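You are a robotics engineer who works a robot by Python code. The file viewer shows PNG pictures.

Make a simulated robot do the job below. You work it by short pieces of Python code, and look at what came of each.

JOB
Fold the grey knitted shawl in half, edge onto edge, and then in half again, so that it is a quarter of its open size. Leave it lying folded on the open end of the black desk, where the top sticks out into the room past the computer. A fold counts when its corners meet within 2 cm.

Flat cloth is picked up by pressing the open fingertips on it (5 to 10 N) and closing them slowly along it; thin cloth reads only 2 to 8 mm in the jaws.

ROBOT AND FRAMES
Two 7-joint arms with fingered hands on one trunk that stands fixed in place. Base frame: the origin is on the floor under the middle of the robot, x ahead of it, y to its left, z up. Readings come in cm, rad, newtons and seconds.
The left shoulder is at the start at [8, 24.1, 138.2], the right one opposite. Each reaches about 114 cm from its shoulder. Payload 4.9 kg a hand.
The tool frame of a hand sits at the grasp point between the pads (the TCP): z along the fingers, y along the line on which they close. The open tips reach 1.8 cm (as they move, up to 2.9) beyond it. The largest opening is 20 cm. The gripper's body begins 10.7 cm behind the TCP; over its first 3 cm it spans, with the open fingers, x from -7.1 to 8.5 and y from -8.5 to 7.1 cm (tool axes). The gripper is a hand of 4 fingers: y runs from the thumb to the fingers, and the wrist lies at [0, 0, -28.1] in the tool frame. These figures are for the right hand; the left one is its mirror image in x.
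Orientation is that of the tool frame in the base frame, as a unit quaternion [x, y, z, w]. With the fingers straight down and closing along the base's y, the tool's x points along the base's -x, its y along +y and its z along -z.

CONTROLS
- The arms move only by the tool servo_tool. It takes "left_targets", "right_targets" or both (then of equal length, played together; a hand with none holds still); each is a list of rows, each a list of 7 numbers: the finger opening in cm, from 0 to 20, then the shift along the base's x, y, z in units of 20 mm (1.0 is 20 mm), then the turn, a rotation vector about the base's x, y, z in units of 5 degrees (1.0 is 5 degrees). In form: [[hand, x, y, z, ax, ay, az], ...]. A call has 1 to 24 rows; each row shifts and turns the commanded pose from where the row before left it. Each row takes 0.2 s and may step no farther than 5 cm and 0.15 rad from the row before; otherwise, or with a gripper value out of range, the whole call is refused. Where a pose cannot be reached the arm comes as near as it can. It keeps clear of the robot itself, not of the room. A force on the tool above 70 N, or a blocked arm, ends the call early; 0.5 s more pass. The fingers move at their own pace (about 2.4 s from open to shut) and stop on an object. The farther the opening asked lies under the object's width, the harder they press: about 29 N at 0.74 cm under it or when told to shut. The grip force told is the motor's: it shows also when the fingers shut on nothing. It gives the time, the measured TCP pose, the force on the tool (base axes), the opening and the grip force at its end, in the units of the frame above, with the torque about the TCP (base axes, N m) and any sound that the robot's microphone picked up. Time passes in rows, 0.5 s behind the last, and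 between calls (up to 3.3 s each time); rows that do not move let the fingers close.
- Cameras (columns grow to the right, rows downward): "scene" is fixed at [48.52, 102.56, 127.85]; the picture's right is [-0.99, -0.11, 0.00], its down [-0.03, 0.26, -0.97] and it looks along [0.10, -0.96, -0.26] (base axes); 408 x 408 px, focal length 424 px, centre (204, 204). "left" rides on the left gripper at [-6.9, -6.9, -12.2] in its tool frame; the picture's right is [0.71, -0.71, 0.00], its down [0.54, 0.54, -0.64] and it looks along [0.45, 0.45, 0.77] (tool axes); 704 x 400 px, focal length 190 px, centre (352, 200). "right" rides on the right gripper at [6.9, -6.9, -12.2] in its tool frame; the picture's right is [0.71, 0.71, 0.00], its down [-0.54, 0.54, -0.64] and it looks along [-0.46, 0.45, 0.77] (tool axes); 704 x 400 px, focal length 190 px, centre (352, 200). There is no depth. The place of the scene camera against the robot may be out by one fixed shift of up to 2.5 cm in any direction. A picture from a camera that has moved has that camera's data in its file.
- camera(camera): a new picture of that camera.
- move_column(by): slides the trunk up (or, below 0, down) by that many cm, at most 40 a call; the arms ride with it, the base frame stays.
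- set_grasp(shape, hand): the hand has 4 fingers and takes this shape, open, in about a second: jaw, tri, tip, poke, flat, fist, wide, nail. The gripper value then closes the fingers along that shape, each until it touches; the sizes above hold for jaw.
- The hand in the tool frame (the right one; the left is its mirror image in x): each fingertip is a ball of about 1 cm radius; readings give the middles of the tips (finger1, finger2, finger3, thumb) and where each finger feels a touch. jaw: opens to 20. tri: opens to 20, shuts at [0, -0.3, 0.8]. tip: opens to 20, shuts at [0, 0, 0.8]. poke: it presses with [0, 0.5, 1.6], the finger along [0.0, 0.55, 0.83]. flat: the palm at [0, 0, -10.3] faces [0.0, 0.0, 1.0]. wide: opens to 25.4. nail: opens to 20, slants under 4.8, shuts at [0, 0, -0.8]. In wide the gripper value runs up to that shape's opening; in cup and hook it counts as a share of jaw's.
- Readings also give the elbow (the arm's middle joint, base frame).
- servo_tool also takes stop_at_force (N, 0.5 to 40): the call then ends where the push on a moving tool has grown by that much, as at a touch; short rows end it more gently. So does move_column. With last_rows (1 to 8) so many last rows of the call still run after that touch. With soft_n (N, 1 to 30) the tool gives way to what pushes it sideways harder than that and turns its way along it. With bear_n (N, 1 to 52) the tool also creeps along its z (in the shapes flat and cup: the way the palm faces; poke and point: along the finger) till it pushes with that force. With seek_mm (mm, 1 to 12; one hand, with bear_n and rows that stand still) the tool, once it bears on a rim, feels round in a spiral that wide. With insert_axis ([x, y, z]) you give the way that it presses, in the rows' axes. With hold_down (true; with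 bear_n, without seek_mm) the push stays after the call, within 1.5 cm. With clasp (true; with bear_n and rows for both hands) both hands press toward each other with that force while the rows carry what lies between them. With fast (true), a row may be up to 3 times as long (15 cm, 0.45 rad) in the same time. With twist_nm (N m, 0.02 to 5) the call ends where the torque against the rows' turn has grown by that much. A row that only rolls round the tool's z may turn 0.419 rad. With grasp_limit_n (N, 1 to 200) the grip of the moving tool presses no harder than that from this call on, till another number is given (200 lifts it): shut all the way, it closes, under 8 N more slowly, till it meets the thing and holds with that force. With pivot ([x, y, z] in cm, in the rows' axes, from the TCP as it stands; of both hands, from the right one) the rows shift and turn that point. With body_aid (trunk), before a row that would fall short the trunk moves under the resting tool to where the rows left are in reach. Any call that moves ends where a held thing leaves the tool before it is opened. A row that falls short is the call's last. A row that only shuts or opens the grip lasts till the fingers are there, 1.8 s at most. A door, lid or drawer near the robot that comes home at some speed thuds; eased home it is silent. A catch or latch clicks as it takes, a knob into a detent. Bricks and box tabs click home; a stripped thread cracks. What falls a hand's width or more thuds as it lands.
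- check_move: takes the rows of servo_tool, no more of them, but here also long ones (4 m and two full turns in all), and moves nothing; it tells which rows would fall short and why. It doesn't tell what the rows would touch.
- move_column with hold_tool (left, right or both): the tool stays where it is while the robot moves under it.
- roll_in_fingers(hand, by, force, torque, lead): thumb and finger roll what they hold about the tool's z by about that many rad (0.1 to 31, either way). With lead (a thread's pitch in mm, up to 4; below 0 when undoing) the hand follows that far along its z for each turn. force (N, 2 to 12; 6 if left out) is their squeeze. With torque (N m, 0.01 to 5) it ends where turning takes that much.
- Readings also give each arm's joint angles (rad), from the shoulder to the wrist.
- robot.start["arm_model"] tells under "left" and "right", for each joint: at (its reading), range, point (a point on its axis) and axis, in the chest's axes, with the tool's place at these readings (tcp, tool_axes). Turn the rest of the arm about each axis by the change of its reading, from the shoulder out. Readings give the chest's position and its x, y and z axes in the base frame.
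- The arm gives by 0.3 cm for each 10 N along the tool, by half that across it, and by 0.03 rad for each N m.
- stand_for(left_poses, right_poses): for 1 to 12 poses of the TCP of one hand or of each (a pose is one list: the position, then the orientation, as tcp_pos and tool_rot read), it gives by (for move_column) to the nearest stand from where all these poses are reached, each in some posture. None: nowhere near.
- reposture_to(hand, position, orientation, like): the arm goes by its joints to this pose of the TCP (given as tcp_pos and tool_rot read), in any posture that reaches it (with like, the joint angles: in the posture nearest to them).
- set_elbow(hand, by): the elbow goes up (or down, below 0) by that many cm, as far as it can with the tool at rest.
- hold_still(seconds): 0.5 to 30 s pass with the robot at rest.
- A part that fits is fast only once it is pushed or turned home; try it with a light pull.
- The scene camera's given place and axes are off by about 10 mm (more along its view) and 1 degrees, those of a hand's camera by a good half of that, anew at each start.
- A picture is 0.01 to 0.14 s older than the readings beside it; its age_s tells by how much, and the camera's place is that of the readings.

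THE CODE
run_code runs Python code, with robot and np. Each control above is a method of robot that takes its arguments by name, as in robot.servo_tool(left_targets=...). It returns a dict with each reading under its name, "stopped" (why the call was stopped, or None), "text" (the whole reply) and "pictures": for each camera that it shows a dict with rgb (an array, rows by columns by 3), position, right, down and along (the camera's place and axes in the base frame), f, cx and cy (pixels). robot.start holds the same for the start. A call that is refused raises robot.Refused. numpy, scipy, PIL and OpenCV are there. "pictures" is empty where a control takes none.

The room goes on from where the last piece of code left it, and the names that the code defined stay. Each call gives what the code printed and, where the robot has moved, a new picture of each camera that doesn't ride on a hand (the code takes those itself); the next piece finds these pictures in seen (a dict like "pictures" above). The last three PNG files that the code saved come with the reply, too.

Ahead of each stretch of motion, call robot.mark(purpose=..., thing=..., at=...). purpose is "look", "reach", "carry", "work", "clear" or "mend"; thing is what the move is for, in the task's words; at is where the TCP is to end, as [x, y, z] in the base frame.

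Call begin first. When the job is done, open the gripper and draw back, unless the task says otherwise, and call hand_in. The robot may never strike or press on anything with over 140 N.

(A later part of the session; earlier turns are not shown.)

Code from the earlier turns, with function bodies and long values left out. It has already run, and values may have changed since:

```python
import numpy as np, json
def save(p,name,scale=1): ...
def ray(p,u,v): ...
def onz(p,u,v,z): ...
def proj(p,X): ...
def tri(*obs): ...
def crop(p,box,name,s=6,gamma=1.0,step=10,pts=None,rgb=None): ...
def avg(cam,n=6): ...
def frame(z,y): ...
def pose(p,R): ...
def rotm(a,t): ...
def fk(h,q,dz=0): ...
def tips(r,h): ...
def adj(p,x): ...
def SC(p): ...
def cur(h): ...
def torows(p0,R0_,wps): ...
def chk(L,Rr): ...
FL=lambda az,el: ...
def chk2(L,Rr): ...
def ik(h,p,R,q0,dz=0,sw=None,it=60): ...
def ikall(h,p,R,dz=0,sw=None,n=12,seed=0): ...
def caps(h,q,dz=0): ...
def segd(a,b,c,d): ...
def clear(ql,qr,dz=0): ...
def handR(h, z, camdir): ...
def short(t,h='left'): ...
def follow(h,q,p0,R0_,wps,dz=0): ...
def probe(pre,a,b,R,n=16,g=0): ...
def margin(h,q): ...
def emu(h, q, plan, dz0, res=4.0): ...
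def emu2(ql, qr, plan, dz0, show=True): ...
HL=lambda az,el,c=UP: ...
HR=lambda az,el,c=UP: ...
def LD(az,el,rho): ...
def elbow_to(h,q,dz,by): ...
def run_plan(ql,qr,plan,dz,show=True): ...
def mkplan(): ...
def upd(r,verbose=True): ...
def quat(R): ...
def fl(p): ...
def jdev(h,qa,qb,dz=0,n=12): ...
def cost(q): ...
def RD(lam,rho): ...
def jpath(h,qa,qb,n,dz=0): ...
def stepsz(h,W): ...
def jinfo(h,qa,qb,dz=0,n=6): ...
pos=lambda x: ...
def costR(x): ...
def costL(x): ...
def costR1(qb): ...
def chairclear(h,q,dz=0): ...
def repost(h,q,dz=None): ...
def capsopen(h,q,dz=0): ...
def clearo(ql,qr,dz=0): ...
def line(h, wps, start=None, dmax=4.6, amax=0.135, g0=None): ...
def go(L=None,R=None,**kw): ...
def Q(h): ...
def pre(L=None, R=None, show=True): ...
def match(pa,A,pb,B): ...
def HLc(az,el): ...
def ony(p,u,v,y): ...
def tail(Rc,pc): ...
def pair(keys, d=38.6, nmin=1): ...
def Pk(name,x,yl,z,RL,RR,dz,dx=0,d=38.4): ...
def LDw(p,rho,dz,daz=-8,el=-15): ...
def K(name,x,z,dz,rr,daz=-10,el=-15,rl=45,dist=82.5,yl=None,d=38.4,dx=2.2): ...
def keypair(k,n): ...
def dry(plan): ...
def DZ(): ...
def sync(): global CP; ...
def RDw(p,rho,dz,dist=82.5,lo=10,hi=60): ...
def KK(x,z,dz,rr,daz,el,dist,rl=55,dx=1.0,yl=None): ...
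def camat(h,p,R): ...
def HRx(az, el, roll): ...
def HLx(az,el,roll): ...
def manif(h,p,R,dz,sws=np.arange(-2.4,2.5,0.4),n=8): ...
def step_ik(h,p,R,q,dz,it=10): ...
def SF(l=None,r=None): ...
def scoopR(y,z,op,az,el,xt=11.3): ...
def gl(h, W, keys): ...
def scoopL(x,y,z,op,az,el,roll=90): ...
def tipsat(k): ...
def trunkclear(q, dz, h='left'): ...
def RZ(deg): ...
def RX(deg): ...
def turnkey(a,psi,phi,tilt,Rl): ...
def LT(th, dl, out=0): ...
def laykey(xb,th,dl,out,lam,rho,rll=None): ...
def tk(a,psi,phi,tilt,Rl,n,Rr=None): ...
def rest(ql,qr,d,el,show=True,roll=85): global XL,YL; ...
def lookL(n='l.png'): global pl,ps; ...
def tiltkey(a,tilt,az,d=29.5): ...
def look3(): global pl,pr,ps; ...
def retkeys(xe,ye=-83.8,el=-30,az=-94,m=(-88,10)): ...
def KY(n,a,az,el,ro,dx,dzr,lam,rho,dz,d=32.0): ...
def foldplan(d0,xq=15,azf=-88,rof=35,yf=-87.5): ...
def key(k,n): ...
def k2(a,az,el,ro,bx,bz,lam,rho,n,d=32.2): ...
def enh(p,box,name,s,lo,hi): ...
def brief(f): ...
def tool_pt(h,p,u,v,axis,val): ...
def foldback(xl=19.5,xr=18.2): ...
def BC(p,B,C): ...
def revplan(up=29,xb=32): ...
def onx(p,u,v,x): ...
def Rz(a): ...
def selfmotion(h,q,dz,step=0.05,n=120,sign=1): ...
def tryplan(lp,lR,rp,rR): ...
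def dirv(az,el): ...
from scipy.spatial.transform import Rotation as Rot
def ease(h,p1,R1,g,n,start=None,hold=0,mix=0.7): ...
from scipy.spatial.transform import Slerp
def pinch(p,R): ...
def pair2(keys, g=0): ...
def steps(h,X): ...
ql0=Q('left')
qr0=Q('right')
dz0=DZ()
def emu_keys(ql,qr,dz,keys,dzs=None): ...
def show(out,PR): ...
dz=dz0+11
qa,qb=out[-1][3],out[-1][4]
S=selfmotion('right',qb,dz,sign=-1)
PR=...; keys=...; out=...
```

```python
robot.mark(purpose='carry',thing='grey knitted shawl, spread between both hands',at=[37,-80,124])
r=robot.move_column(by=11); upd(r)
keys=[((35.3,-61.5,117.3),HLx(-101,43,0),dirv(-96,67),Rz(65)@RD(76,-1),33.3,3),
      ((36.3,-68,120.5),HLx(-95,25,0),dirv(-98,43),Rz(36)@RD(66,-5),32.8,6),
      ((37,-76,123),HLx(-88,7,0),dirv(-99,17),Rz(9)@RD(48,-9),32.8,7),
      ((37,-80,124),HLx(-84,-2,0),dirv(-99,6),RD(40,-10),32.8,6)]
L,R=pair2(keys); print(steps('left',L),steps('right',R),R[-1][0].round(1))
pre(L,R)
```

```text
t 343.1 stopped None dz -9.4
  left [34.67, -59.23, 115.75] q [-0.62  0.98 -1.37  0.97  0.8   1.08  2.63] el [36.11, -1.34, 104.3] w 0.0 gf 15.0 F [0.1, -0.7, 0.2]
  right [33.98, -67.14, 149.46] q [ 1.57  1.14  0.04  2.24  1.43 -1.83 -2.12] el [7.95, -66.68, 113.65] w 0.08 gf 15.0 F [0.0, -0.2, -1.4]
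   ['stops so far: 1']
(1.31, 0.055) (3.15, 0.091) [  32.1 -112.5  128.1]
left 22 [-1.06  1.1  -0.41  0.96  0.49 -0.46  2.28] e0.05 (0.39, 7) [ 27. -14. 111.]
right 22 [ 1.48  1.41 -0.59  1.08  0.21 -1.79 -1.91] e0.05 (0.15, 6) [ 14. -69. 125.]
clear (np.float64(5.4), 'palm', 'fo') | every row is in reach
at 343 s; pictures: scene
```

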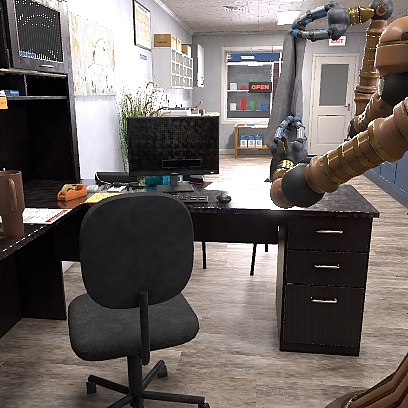

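```python
r=go(L,R)
ps=avg('scene',4); crop(ps,(230,30,400,230),'s.png',5)
pl=avg('left',4); save(pl,'l.png',1.8); pr=avg('right',4); save(pr,'r.png',1.8)
```

```text
t 350.1 stopped None dz -9.6
  left [37.14, -79.8, 124.17] q [-1.06  1.09 -0.39  0.99  0.47 -0.47  2.27] el [26.6, -12.78, 111.17] w 0.0 gf 14.8 F [0.1, -0.4, -1.4]
  right [32.19, -112.39, 127.89] q [ 1.48  1.4  -0.57  1.11  0.19 -1.8  -1.92] el [14.27, -68.51, 124.62] w 0.03 gf 15.4 F [0.1, 0.0, -0.1]
   ["left joints allow a turn about the tool's z of: [6.283, -1.571]", "right joints allow a turn about the tool's z of: [1.92, -1.396]", 'stops so far: 1']
at 351 s; pictures: scene, s.png, l.png, r.png
```

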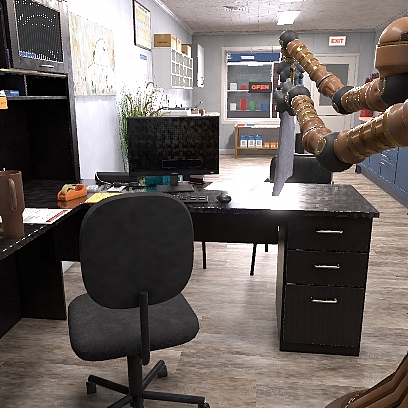

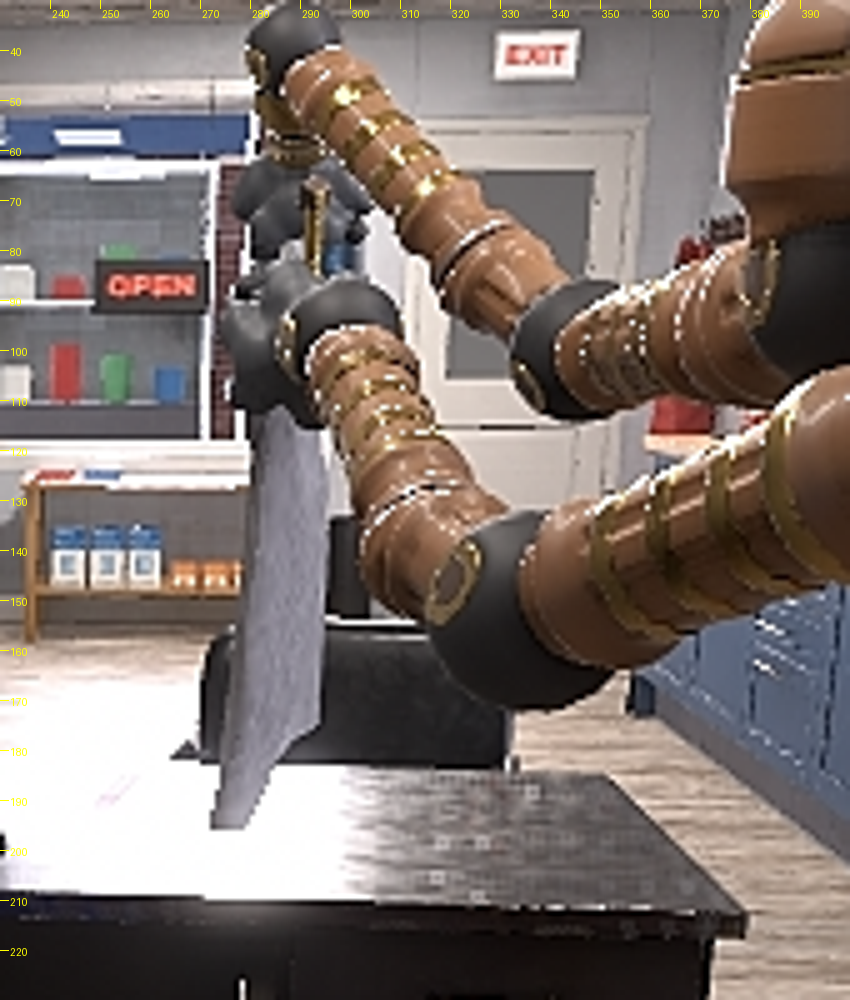

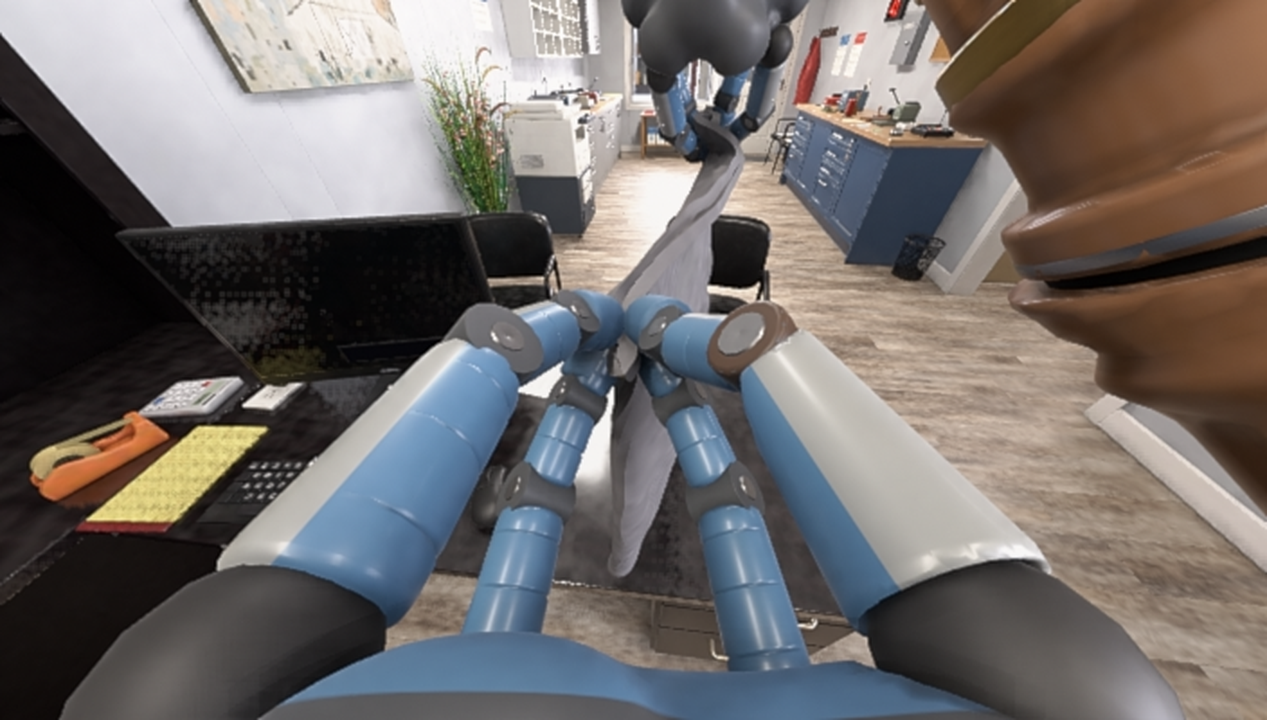

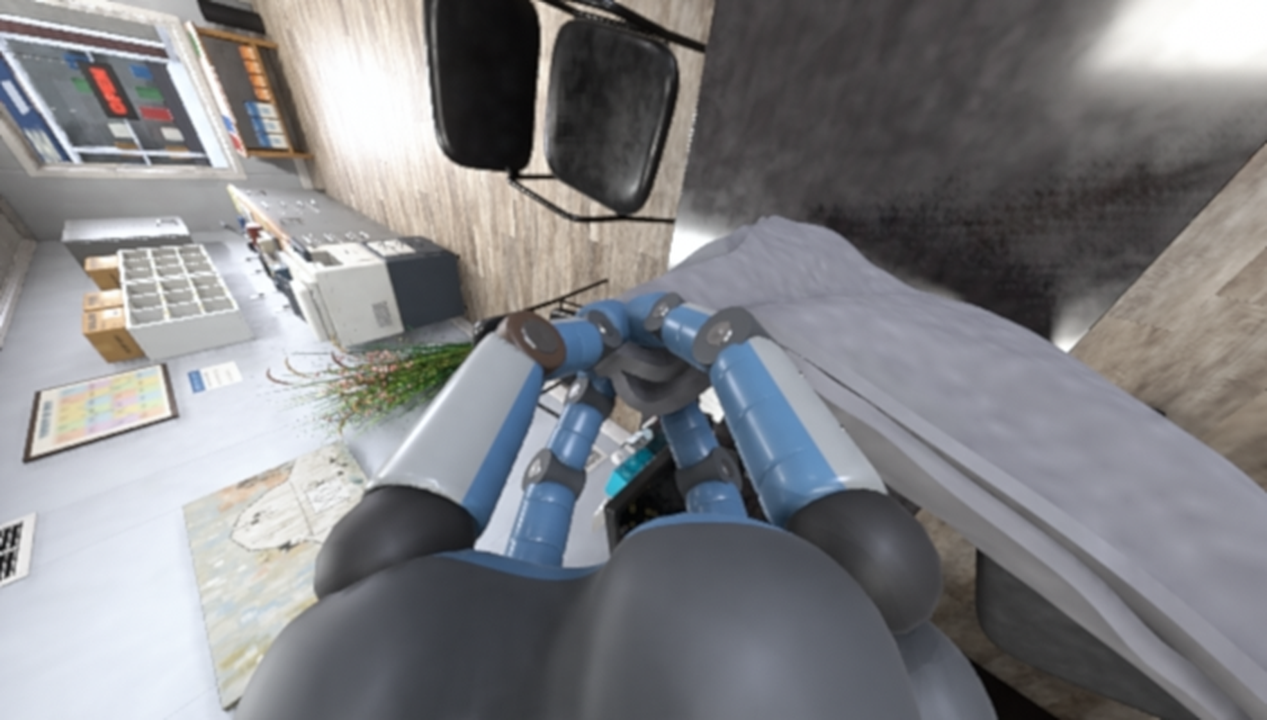

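```python
pl=avg('left',5); pr=avg('right',5)
enh(pl,(310,30,450,330),'l.png',4,20,220); enh(pr,(300,100,704,400),'r.png',3,30,220)
ql=Q('left'); qr=Q('right'); dz=DZ()
S=selfmotion('right',qr,dz,sign=-1)
print('   sm',len(S),[(s[1].round(0).tolist(),s[2],float(clear(ql,s[0],dz)[0])) for s in S[::max(1,len(S)//7)]+S[-1:]])
r=robot.set_elbow(hand='right',by=22); upd(r)
```

```text
sm 48 [([14.0, -69.0, 124.0], (0.21, 6), 5.7), ([11.0, -69.0, 126.0], (0.24, 6), 8.1), ([8.0, -70.0, 129.0], (0.23, 1), 10.4), ([6.0, -69.0, 133.0], (0.18, 1), 12.1), ([5.0, -69.0, 137.0], (0.14, 1), 12.1), ([5.0, -68.0, 141.0], (0.12, 1), 12.1), ([5.0, -66.0, 144.0], (0.12, 1), 12.1), ([6.0, -65.0, 148.0], (0.1, 2), 12.1), ([7.0, -64.0, 150.0], (0.03, 2), 12.1)]
t 354.7 stopped None dz -9.6
  left [37.13, -79.84, 124.14] q [-1.06  1.09 -0.39  0.99  0.47 -0.47  2.27] el [26.84, -12.97, 111.44] w 0.0 gf 15.5 F [-0.1, -0.2, -0.9]
  right [32.19, -112.49, 127.89] q [ 1.73  2.01 -1.78  1.1   1.38 -1.29 -1.43] el [5.54, -65.14, 146.41] w 0.03 gf 14.9 F [-0.2, 0.3, -0.7]
   ['stops so far: 1']
at 355 s; pictures: scene, l.png, r.png
```

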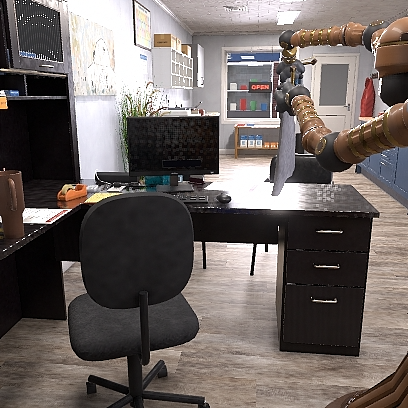

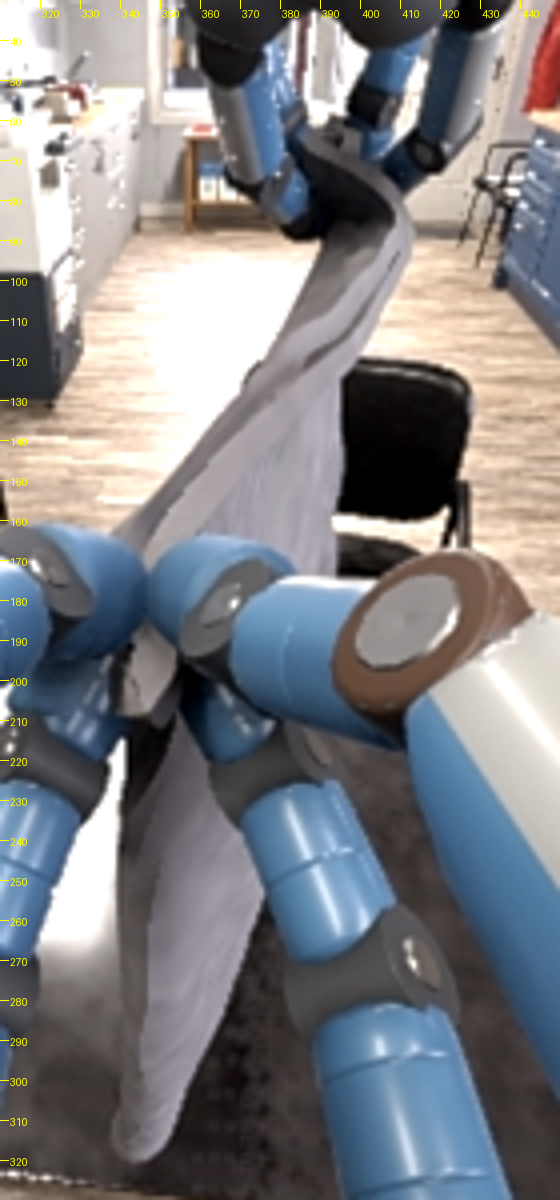

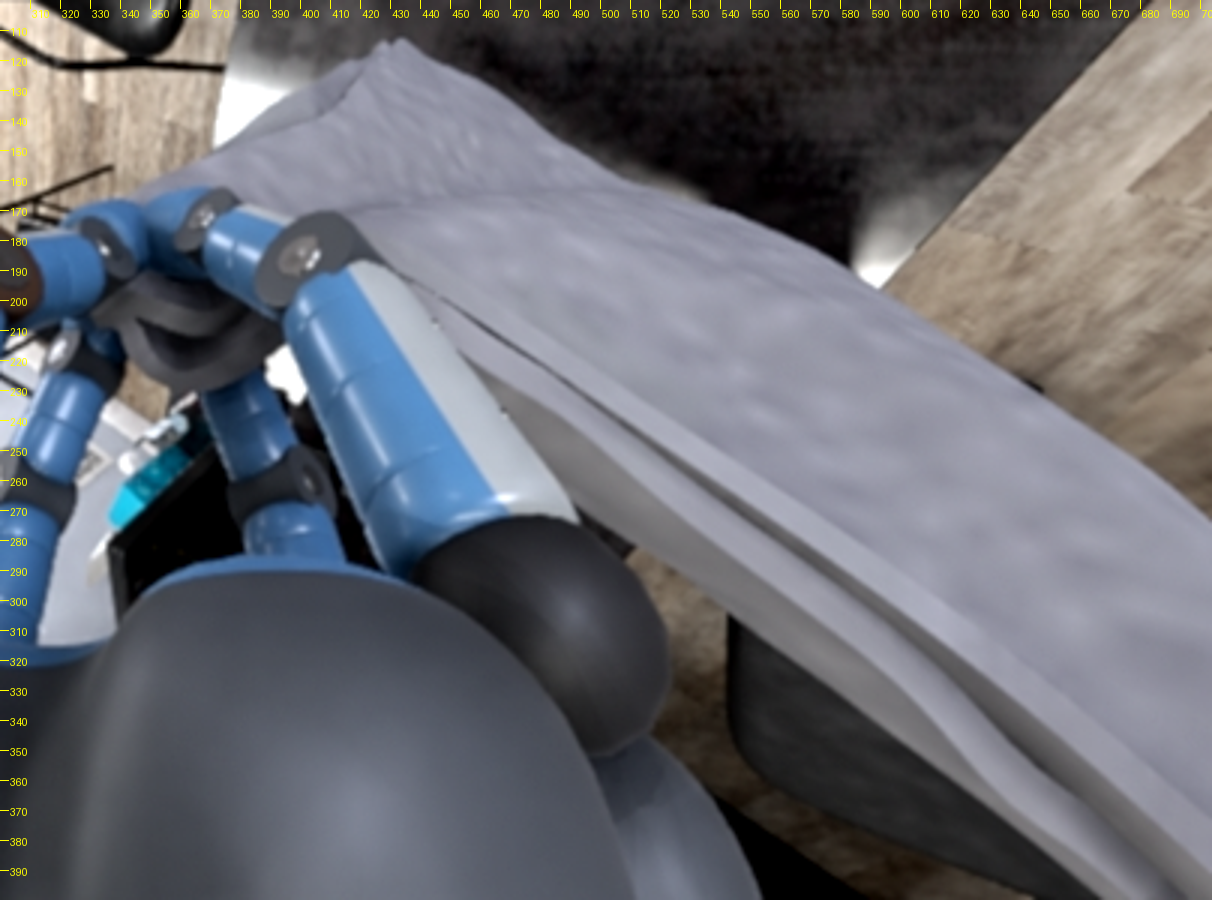

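```python
pl=avg('left',6); pr=avg('right',6); ps=avg('scene',6); pS=SC(ps)
enh(pl,(320,270,400,340),'l.png',10,20,220); enh(pr,(380,90,480,160),'r.png',10,30,220); enh(ps,(260,150,310,205),'s.png',14,0,255)
print('Q',tri((pl,345,319.5),(pS,275.5,195.8)))
print('BC',tri((pr,430,115),(pS,293.5,175)))
```

```text
Q (array([ 39.5, -82.7,  82.1]), [0.11, 0.11])
BC (array([  29.1, -122.6,   84.2]), [0.34, 0.34])
at 356 s; pictures: l.png, r.png, s.png
```

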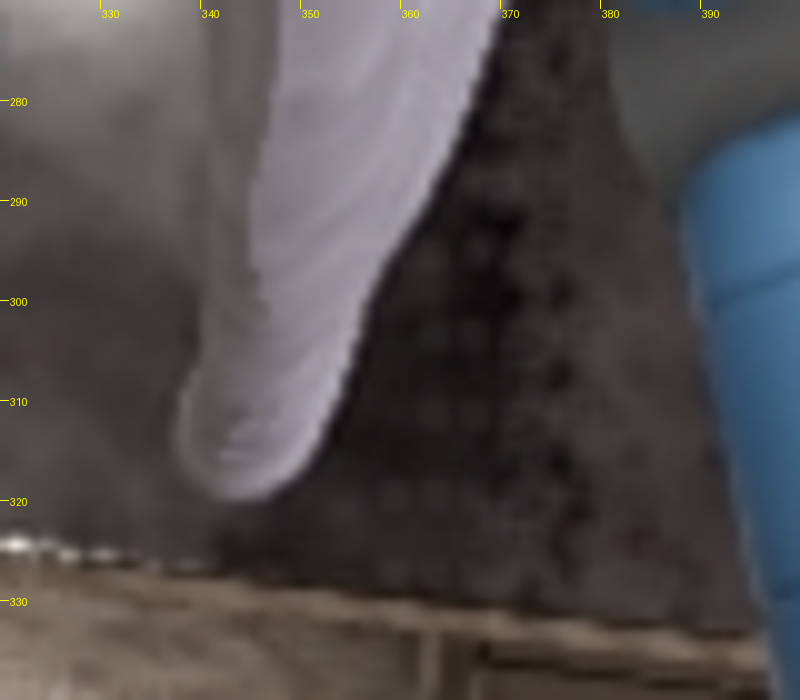

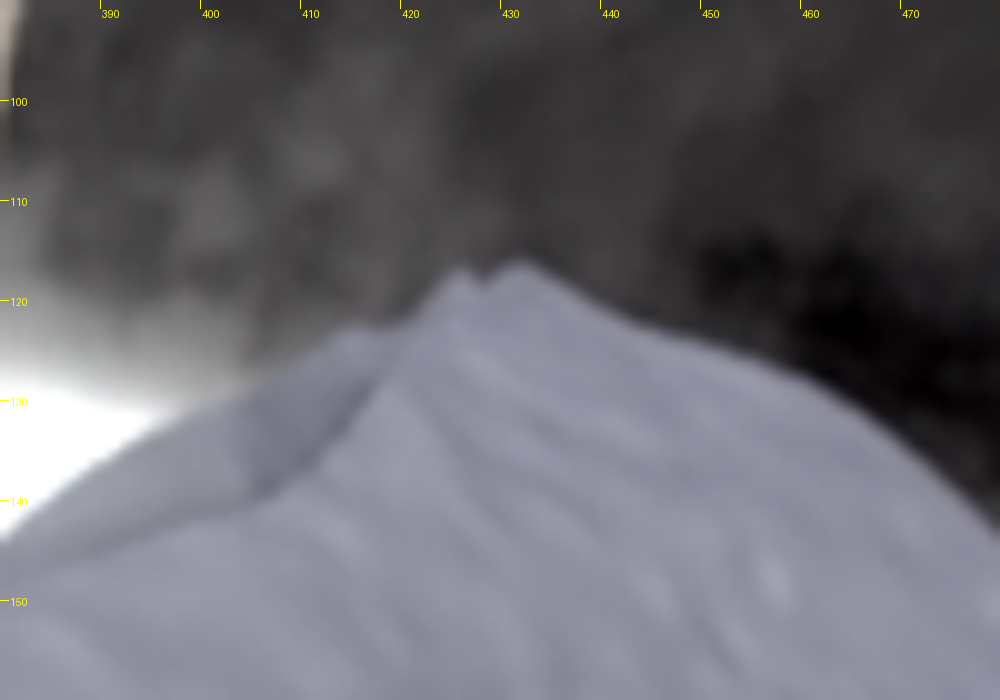

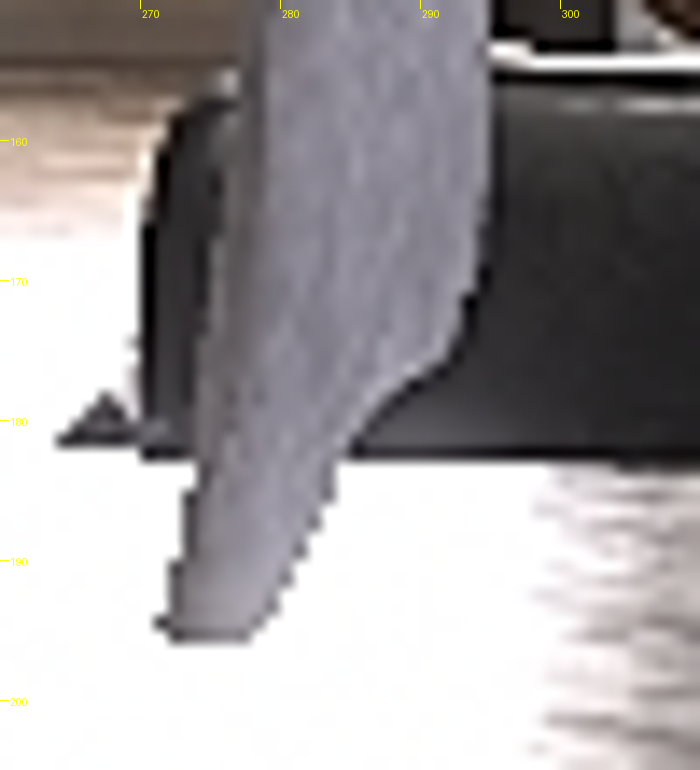

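```python
def pair3(p1,RL1,u1,RR1,D1,n,mix=1.0,g=0):
    a,Ra=cur('left'); b,Rb=cur('right'); u0=pinch(b,Rb)-pinch(a,Ra); d0=np.linalg.norm(u0); u0/=d0
    SL=Slerp([0,1],Rot.from_matrix([Ra,RL1])); SR=Slerp([0,1],Rot.from_matrix([Rb,RR1])); L=[];Rr=[]
    for i in range(1,n+1):
        t=i/n; s=mix*(3*t*t-2*t**3)+(1-mix)*t
        p=a+(np.array(p1,float)-a)*s; u=u0+(np.array(u1)-u0)*s; u/=np.linalg.norm(u); rl=SL(s).as_matrix(); rr=SR(s).as_matrix()
        L.append((p,rl,g)); Rr.append((pinch(p,rl)+(d0+(D1-d0)*s)*u-0.9*rr[:,2],rr,g))
    return L,Rr
L,R=pair3((18,-84.6,121.5),HLx(-96,-11,0),dirv(-90,1),RD(31,-5),34.0,16)
print(steps('left',L),steps('right',R),R[-1][0].round(1))
pre(L,R)
```

```text
(1.85, 0.024) (1.54, 0.017) [  18.  -119.   122.7]
left 16 [-1.23  1.19 -0.47  0.85  0.59 -0.58  2.24] e0.02 (0.64, 1) [ 20. -18. 115.]
right 16 [ 1.79  1.87 -1.72  0.76  1.53 -1.26 -1.81] e0.03 (0.07, 1) [  3. -67. 141.]
clear (np.float64(3.9), 'fo', 'sh') | every row is in reach
at 356 s; pictures: scene
```

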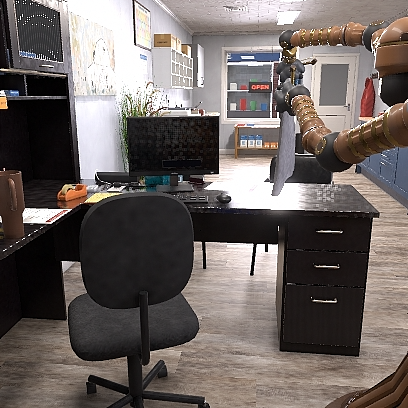

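```python
robot.mark(purpose='carry',thing='grey knitted shawl, to the open end of the desk',at=[18,-84.6,121.5])
L+= [L[-1]]*3; R+=[R[-1]]*3
r=go(L,R); print(r.get('left_mean force'),r.get('right_mean force'))
ps=avg('scene',5); pS=SC(ps); crop(ps,(260,50,400,230),'s.png',5)
pl=avg('left',5); save(pl,'l.png',1.8); pr=avg('right',5); save(pr,'r.png',1.8)
```

```text
t 360.1 stopped None dz -9.5
  left [17.75, -84.68, 121.53] q [-1.24  1.17 -0.45  0.87  0.56 -0.58  2.25] el [20.16, -16.84, 114.59] w 0.0 gf 14.9 F [-0.5, -1.1, -0.7]
  right [17.94, -118.95, 122.81] q [ 1.81  1.88 -1.72  0.8   1.53 -1.26 -1.79] el [1.8, -66.52, 141.8] w 0.03 gf 14.4 F [0.4, 0.1, -0.3]
   ["left joints allow a turn about the tool's z of: [6.283, -1.222]", "right joints allow a turn about the tool's z of: [4.712, -1.047]", 'stops so far: 1']
[0.01, -0.65, -0.56] [-0.02, 0.78, -0.74]
at 360 s; pictures: scene, s.png, l.png, r.png
```

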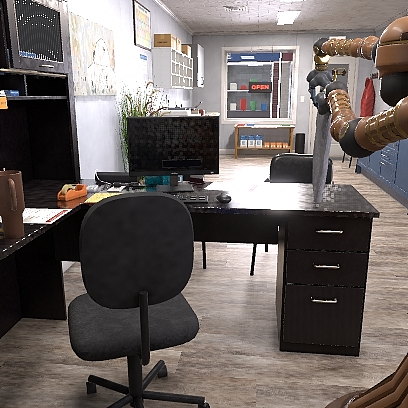

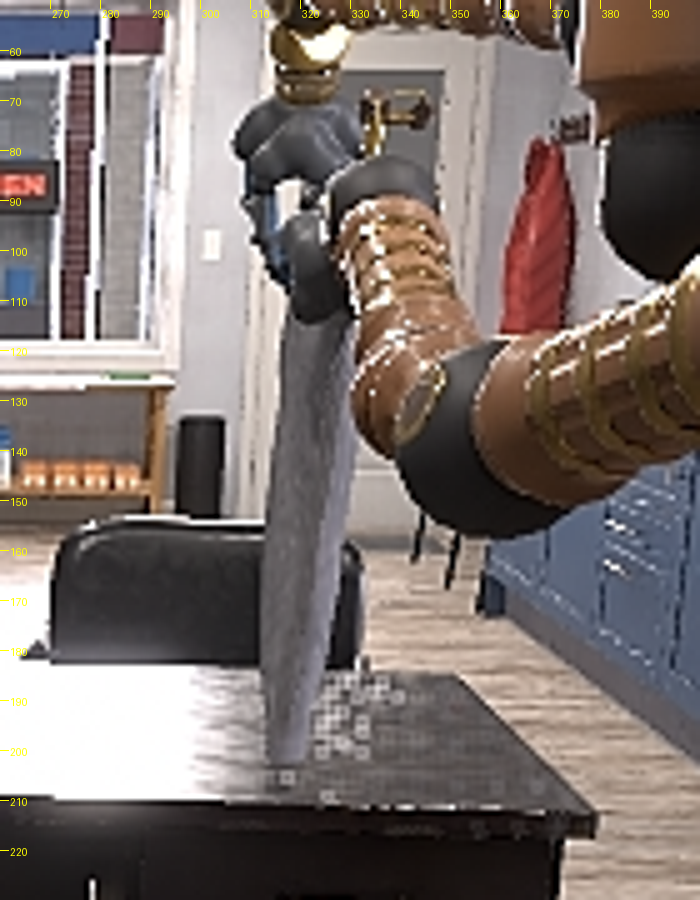

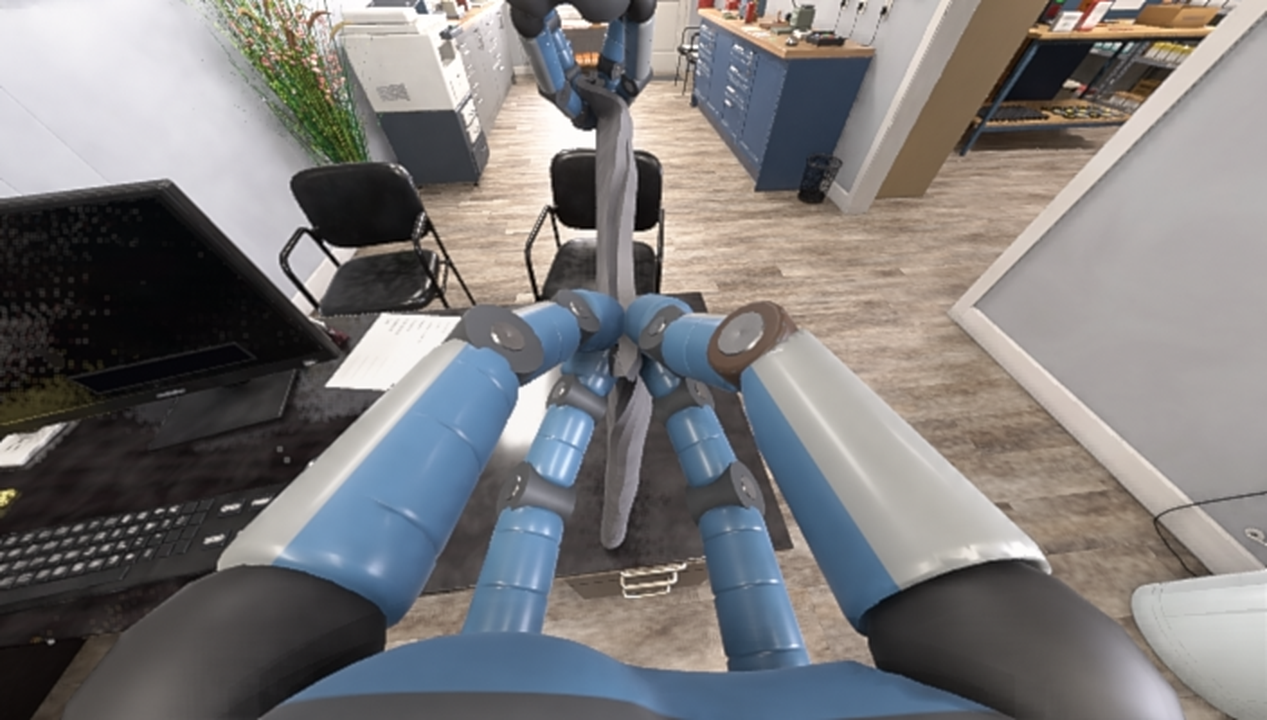

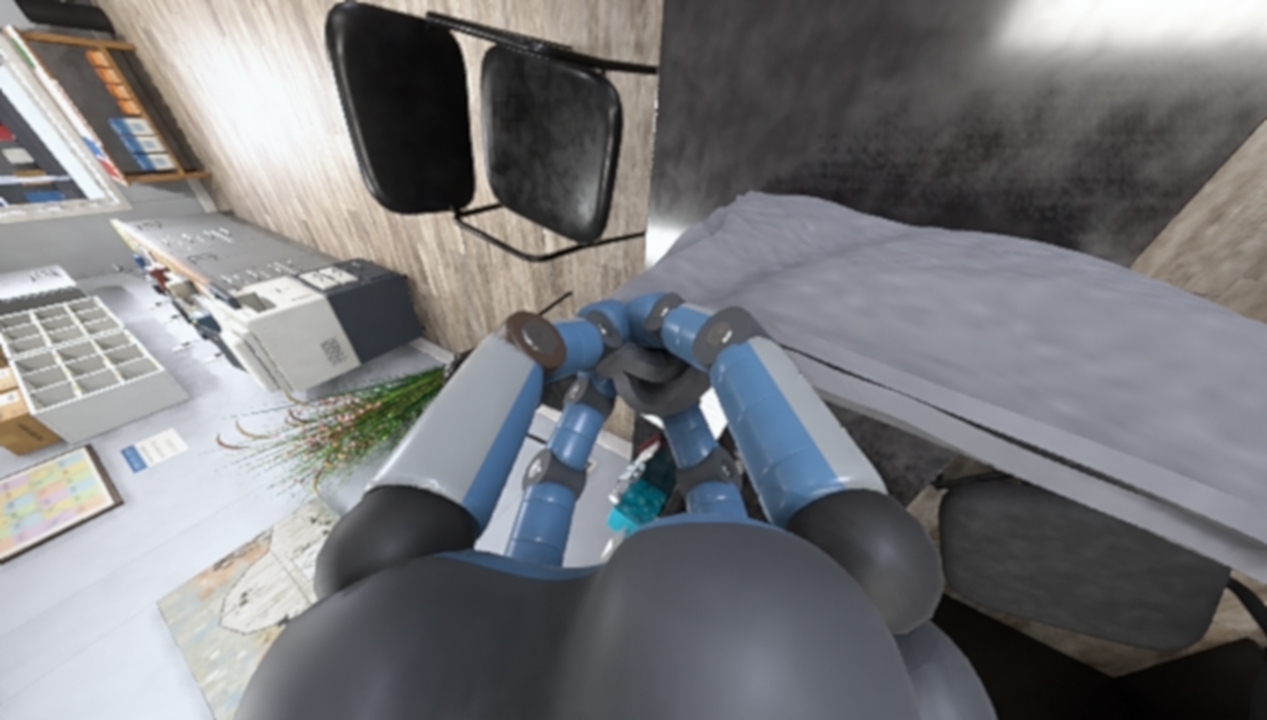

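```python
pl=avg('left',6); pr=avg('right',6); ps=avg('scene',6); pS=SC(ps)
enh(pl,(310,200,390,320),'l.png',8,20,220); enh(pr,(360,85,500,170),'r.png',9,30,220); enh(ps,(300,160,345,212),'s.png',14,0,200)
print('Q',tri((pl,340.5,304),(pS,317.5,203)))
for z in (78,79,80,81,82): print(z,onz(pr,417,107,z))
```

```text
Q (array([ 20.8, -84.9,  78.6]), [0.05, 0.05])
78 [  17.53 -125.68   78.  ]
79 [  17.38 -125.44   79.  ]
80 [  17.23 -125.21   80.  ]
81 [  17.08 -124.97   81.  ]
82 [  16.93 -124.74   82.  ]
at 360 s; pictures: l.png, r.png, s.png
```

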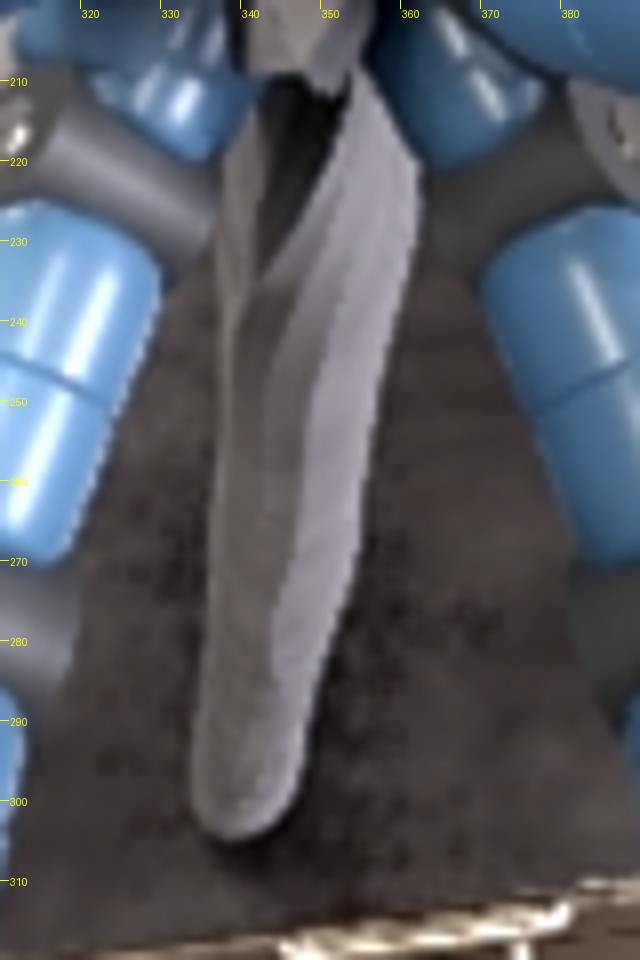

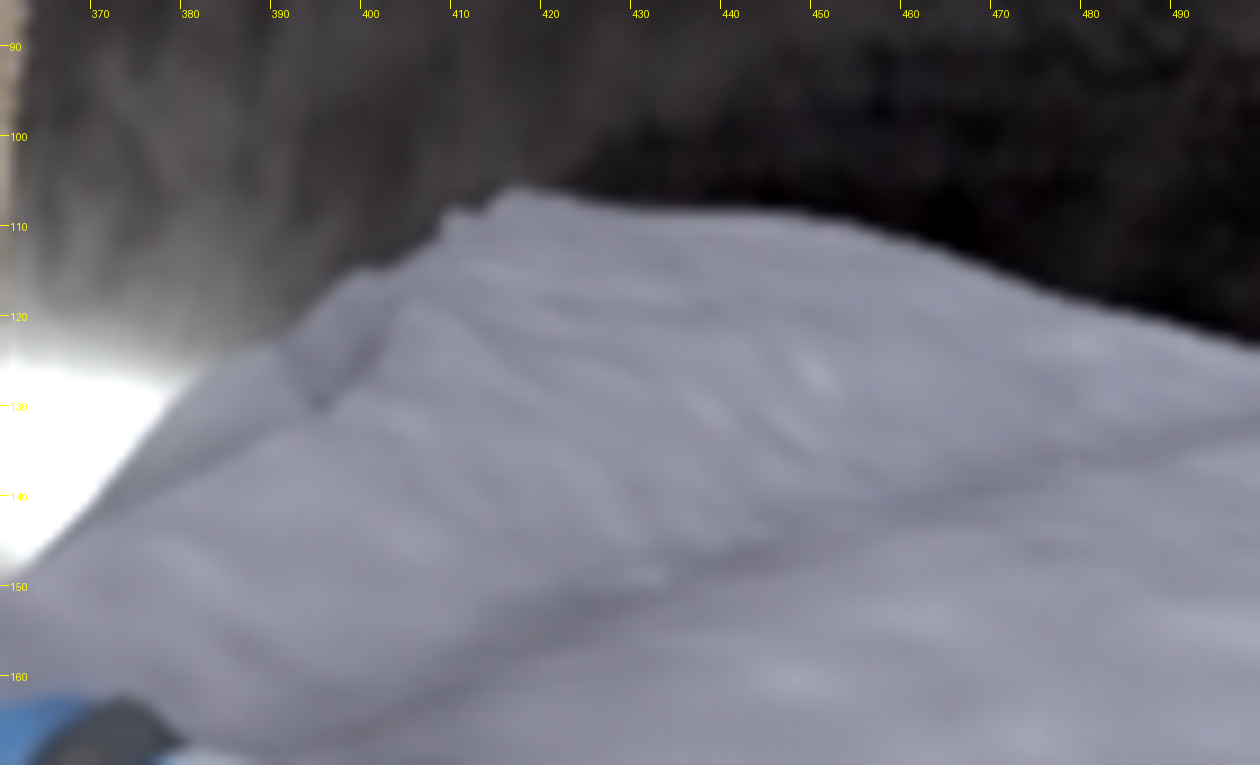

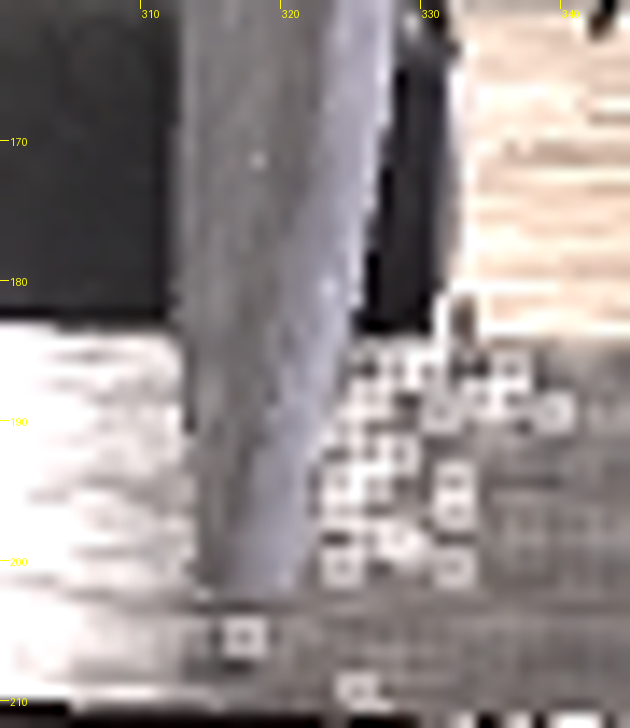

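```python
print(pr['position'],pr['right'],pr['down'],pr['along'])
for uv in ((416,106),(410,109),(399,115),(391,124),(380,128),(405,119),(396,131),(370,142)):
    print(uv,[onz(pr,*uv,z).round(1).tolist() for z in (80,)],[onx(pr,*uv,x).round(1).tolist() for x in (17,18,19)])
enh(pr,(385,95,445,140),'r.png',18,90,190)
```

```text
[   9.08 -112.48  134.21] [-0.04  0.86 -0.51] [0.81 0.33 0.48] [ 0.58 -0.4  -0.71]
(416, 106) [[17.0, -125.5, 80.0]] [[17.0, -125.4, 80.3], [18.0, -127.1, 73.5], [19.0, -128.7, 66.7]]
(410, 109) [[17.9, -126.9, 80.0]] [[17.0, -125.4, 85.6], [18.0, -127.0, 79.5], [19.0, -128.6, 73.3]]
(399, 115) [[19.7, -129.5, 80.0]] [[17.0, -125.1, 94.0], [18.0, -126.7, 88.9], [19.0, -128.3, 83.8]]
(391, 124) [[22.4, -131.4, 80.0]] [[17.0, -123.7, 101.9], [18.0, -125.1, 97.9], [19.0, -126.6, 93.8]]
(380, 128) [[24.0, -134.5, 80.0]] [[17.0, -124.2, 105.5], [18.0, -125.6, 101.9], [19.0, -127.1, 98.2]]
(405, 119) [[20.5, -127.7, 80.0]] [[17.0, -123.0, 96.6], [18.0, -124.4, 91.8], [19.0, -125.7, 87.1]]
(396, 131) [[24.0, -129.6, 80.0]] [[17.0, -121.6, 105.4], [18.0, -122.7, 101.8], [19.0, -123.8, 98.1]]
(370, 142) [[28.8, -137.3, 80.0]] [[17.0, -122.4, 112.4], [18.0, -123.7, 109.7], [19.0, -125.0, 106.9]]
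at 360 s; pictures: r.png
```

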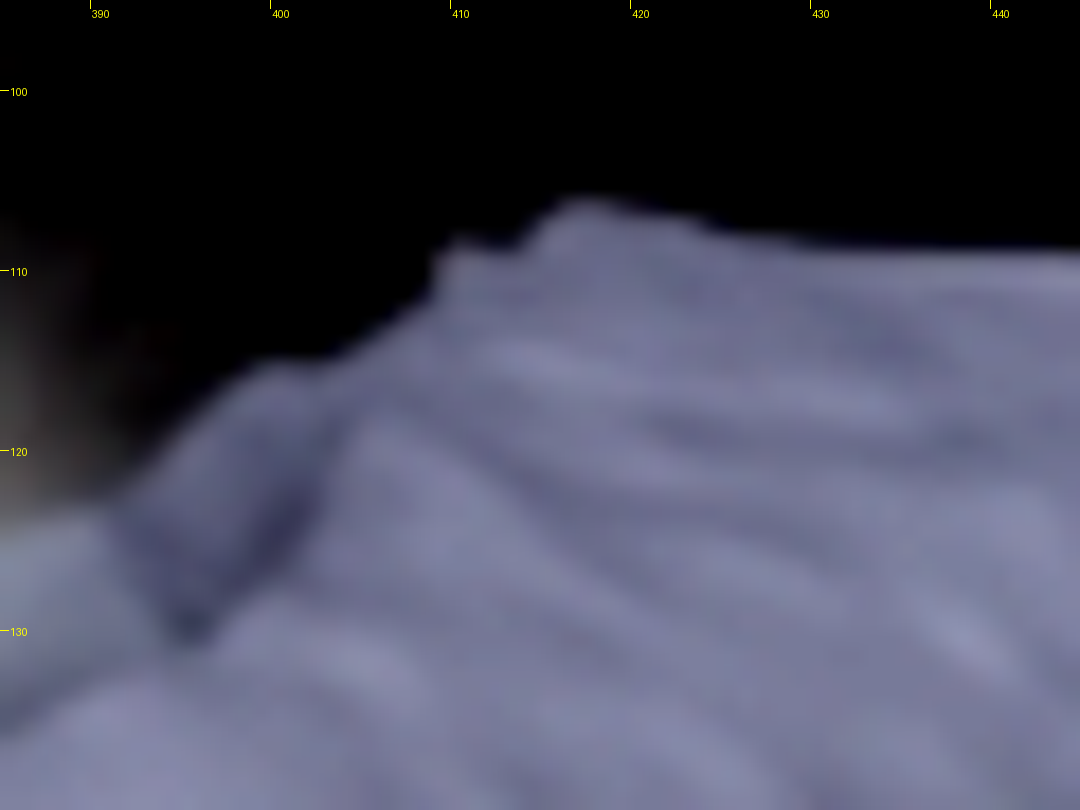

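```python
keys=[((18.3,-85.2,120),HLx(-95,-12,0),dirv(-90,-0.5),RD(31,-5),34.1,3),
      ((19.5,-85.5,118.3),HLx(-94,-12,0),dirv(-90,-1.3),RD(31,-5),34.1,3),
      ((23.5,-85.5,116.3),HLx(-90,-13,0),dirv(-90,-1.3),RD(31,-5),34.1,5),
      ((27,-85.4,112.7),HLx(-84,-15,0),dirv(-90,-1.3),RD(31,-4),34.1,5),
      ((30.5,-85.1,108.8),HLx(-79,-16,0),dirv(-90,-1.3),RD(32,-3),34.1,6)]
L,R=pair2(keys); print(steps('left',L),steps('right',R),R[-1][0].round(1))
pre(L,R)
```

```text
(1.05, 0.022) (1.06, 0.004) [  30.7 -119.6  108.5]
left 22 [-1.26  1.17 -0.37  0.58  0.15 -0.44  2.55] e0.02 (0.45, 7) [ 20. -18. 114.]
right 22 [ 1.61  1.7  -1.8   0.7   1.43 -1.12 -1.63] e0.04 (0.08, 1) [ 10. -69. 133.]
clear (np.float64(3.6), 'fo', 'sh') | every row is in reach
at 360 s; pictures: scene
```

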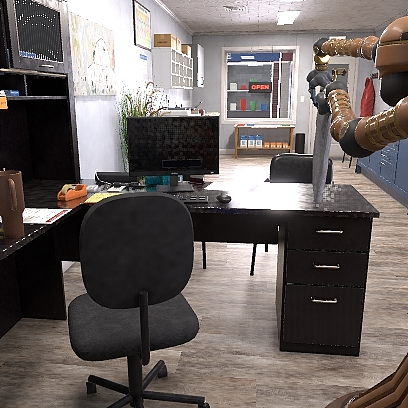

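```python
robot.mark(purpose='work',thing='grey knitted shawl: lay the lower half on the desk for the second fold',at=[30.5,-85.1,108.8])
r=go(L,R)
ps=avg('scene',5); pS=SC(ps); crop(ps,(260,90,400,230),'s.png',6)
pl=avg('left',5); save(pl,'l.png',1.8); pr=avg('right',5); save(pr,'r.png',1.8)
```

```text
t 365.3 stopped None dz -9.6
  left [30.68, -85.09, 108.91] q [-1.25  1.17 -0.38  0.6   0.18 -0.45  2.54] el [19.83, -17.01, 114.34] w 0.0 gf 15.2 F [0.4, -0.7, -1.6]
  right [30.6, -119.38, 108.6] q [ 1.63  1.72 -1.81  0.75  1.43 -1.11 -1.6 ] el [9.29, -68.71, 134.06] w 0.03 gf 14.9 F [0.3, -0.1, 0.4]
   ["left joints allow a turn about the tool's z of: [4.712, -1.047]", "right joints allow a turn about the tool's z of: [4.712, -1.222]", 'stops so far: 1']
at 366 s; pictures: scene, s.png, l.png, r.png
```

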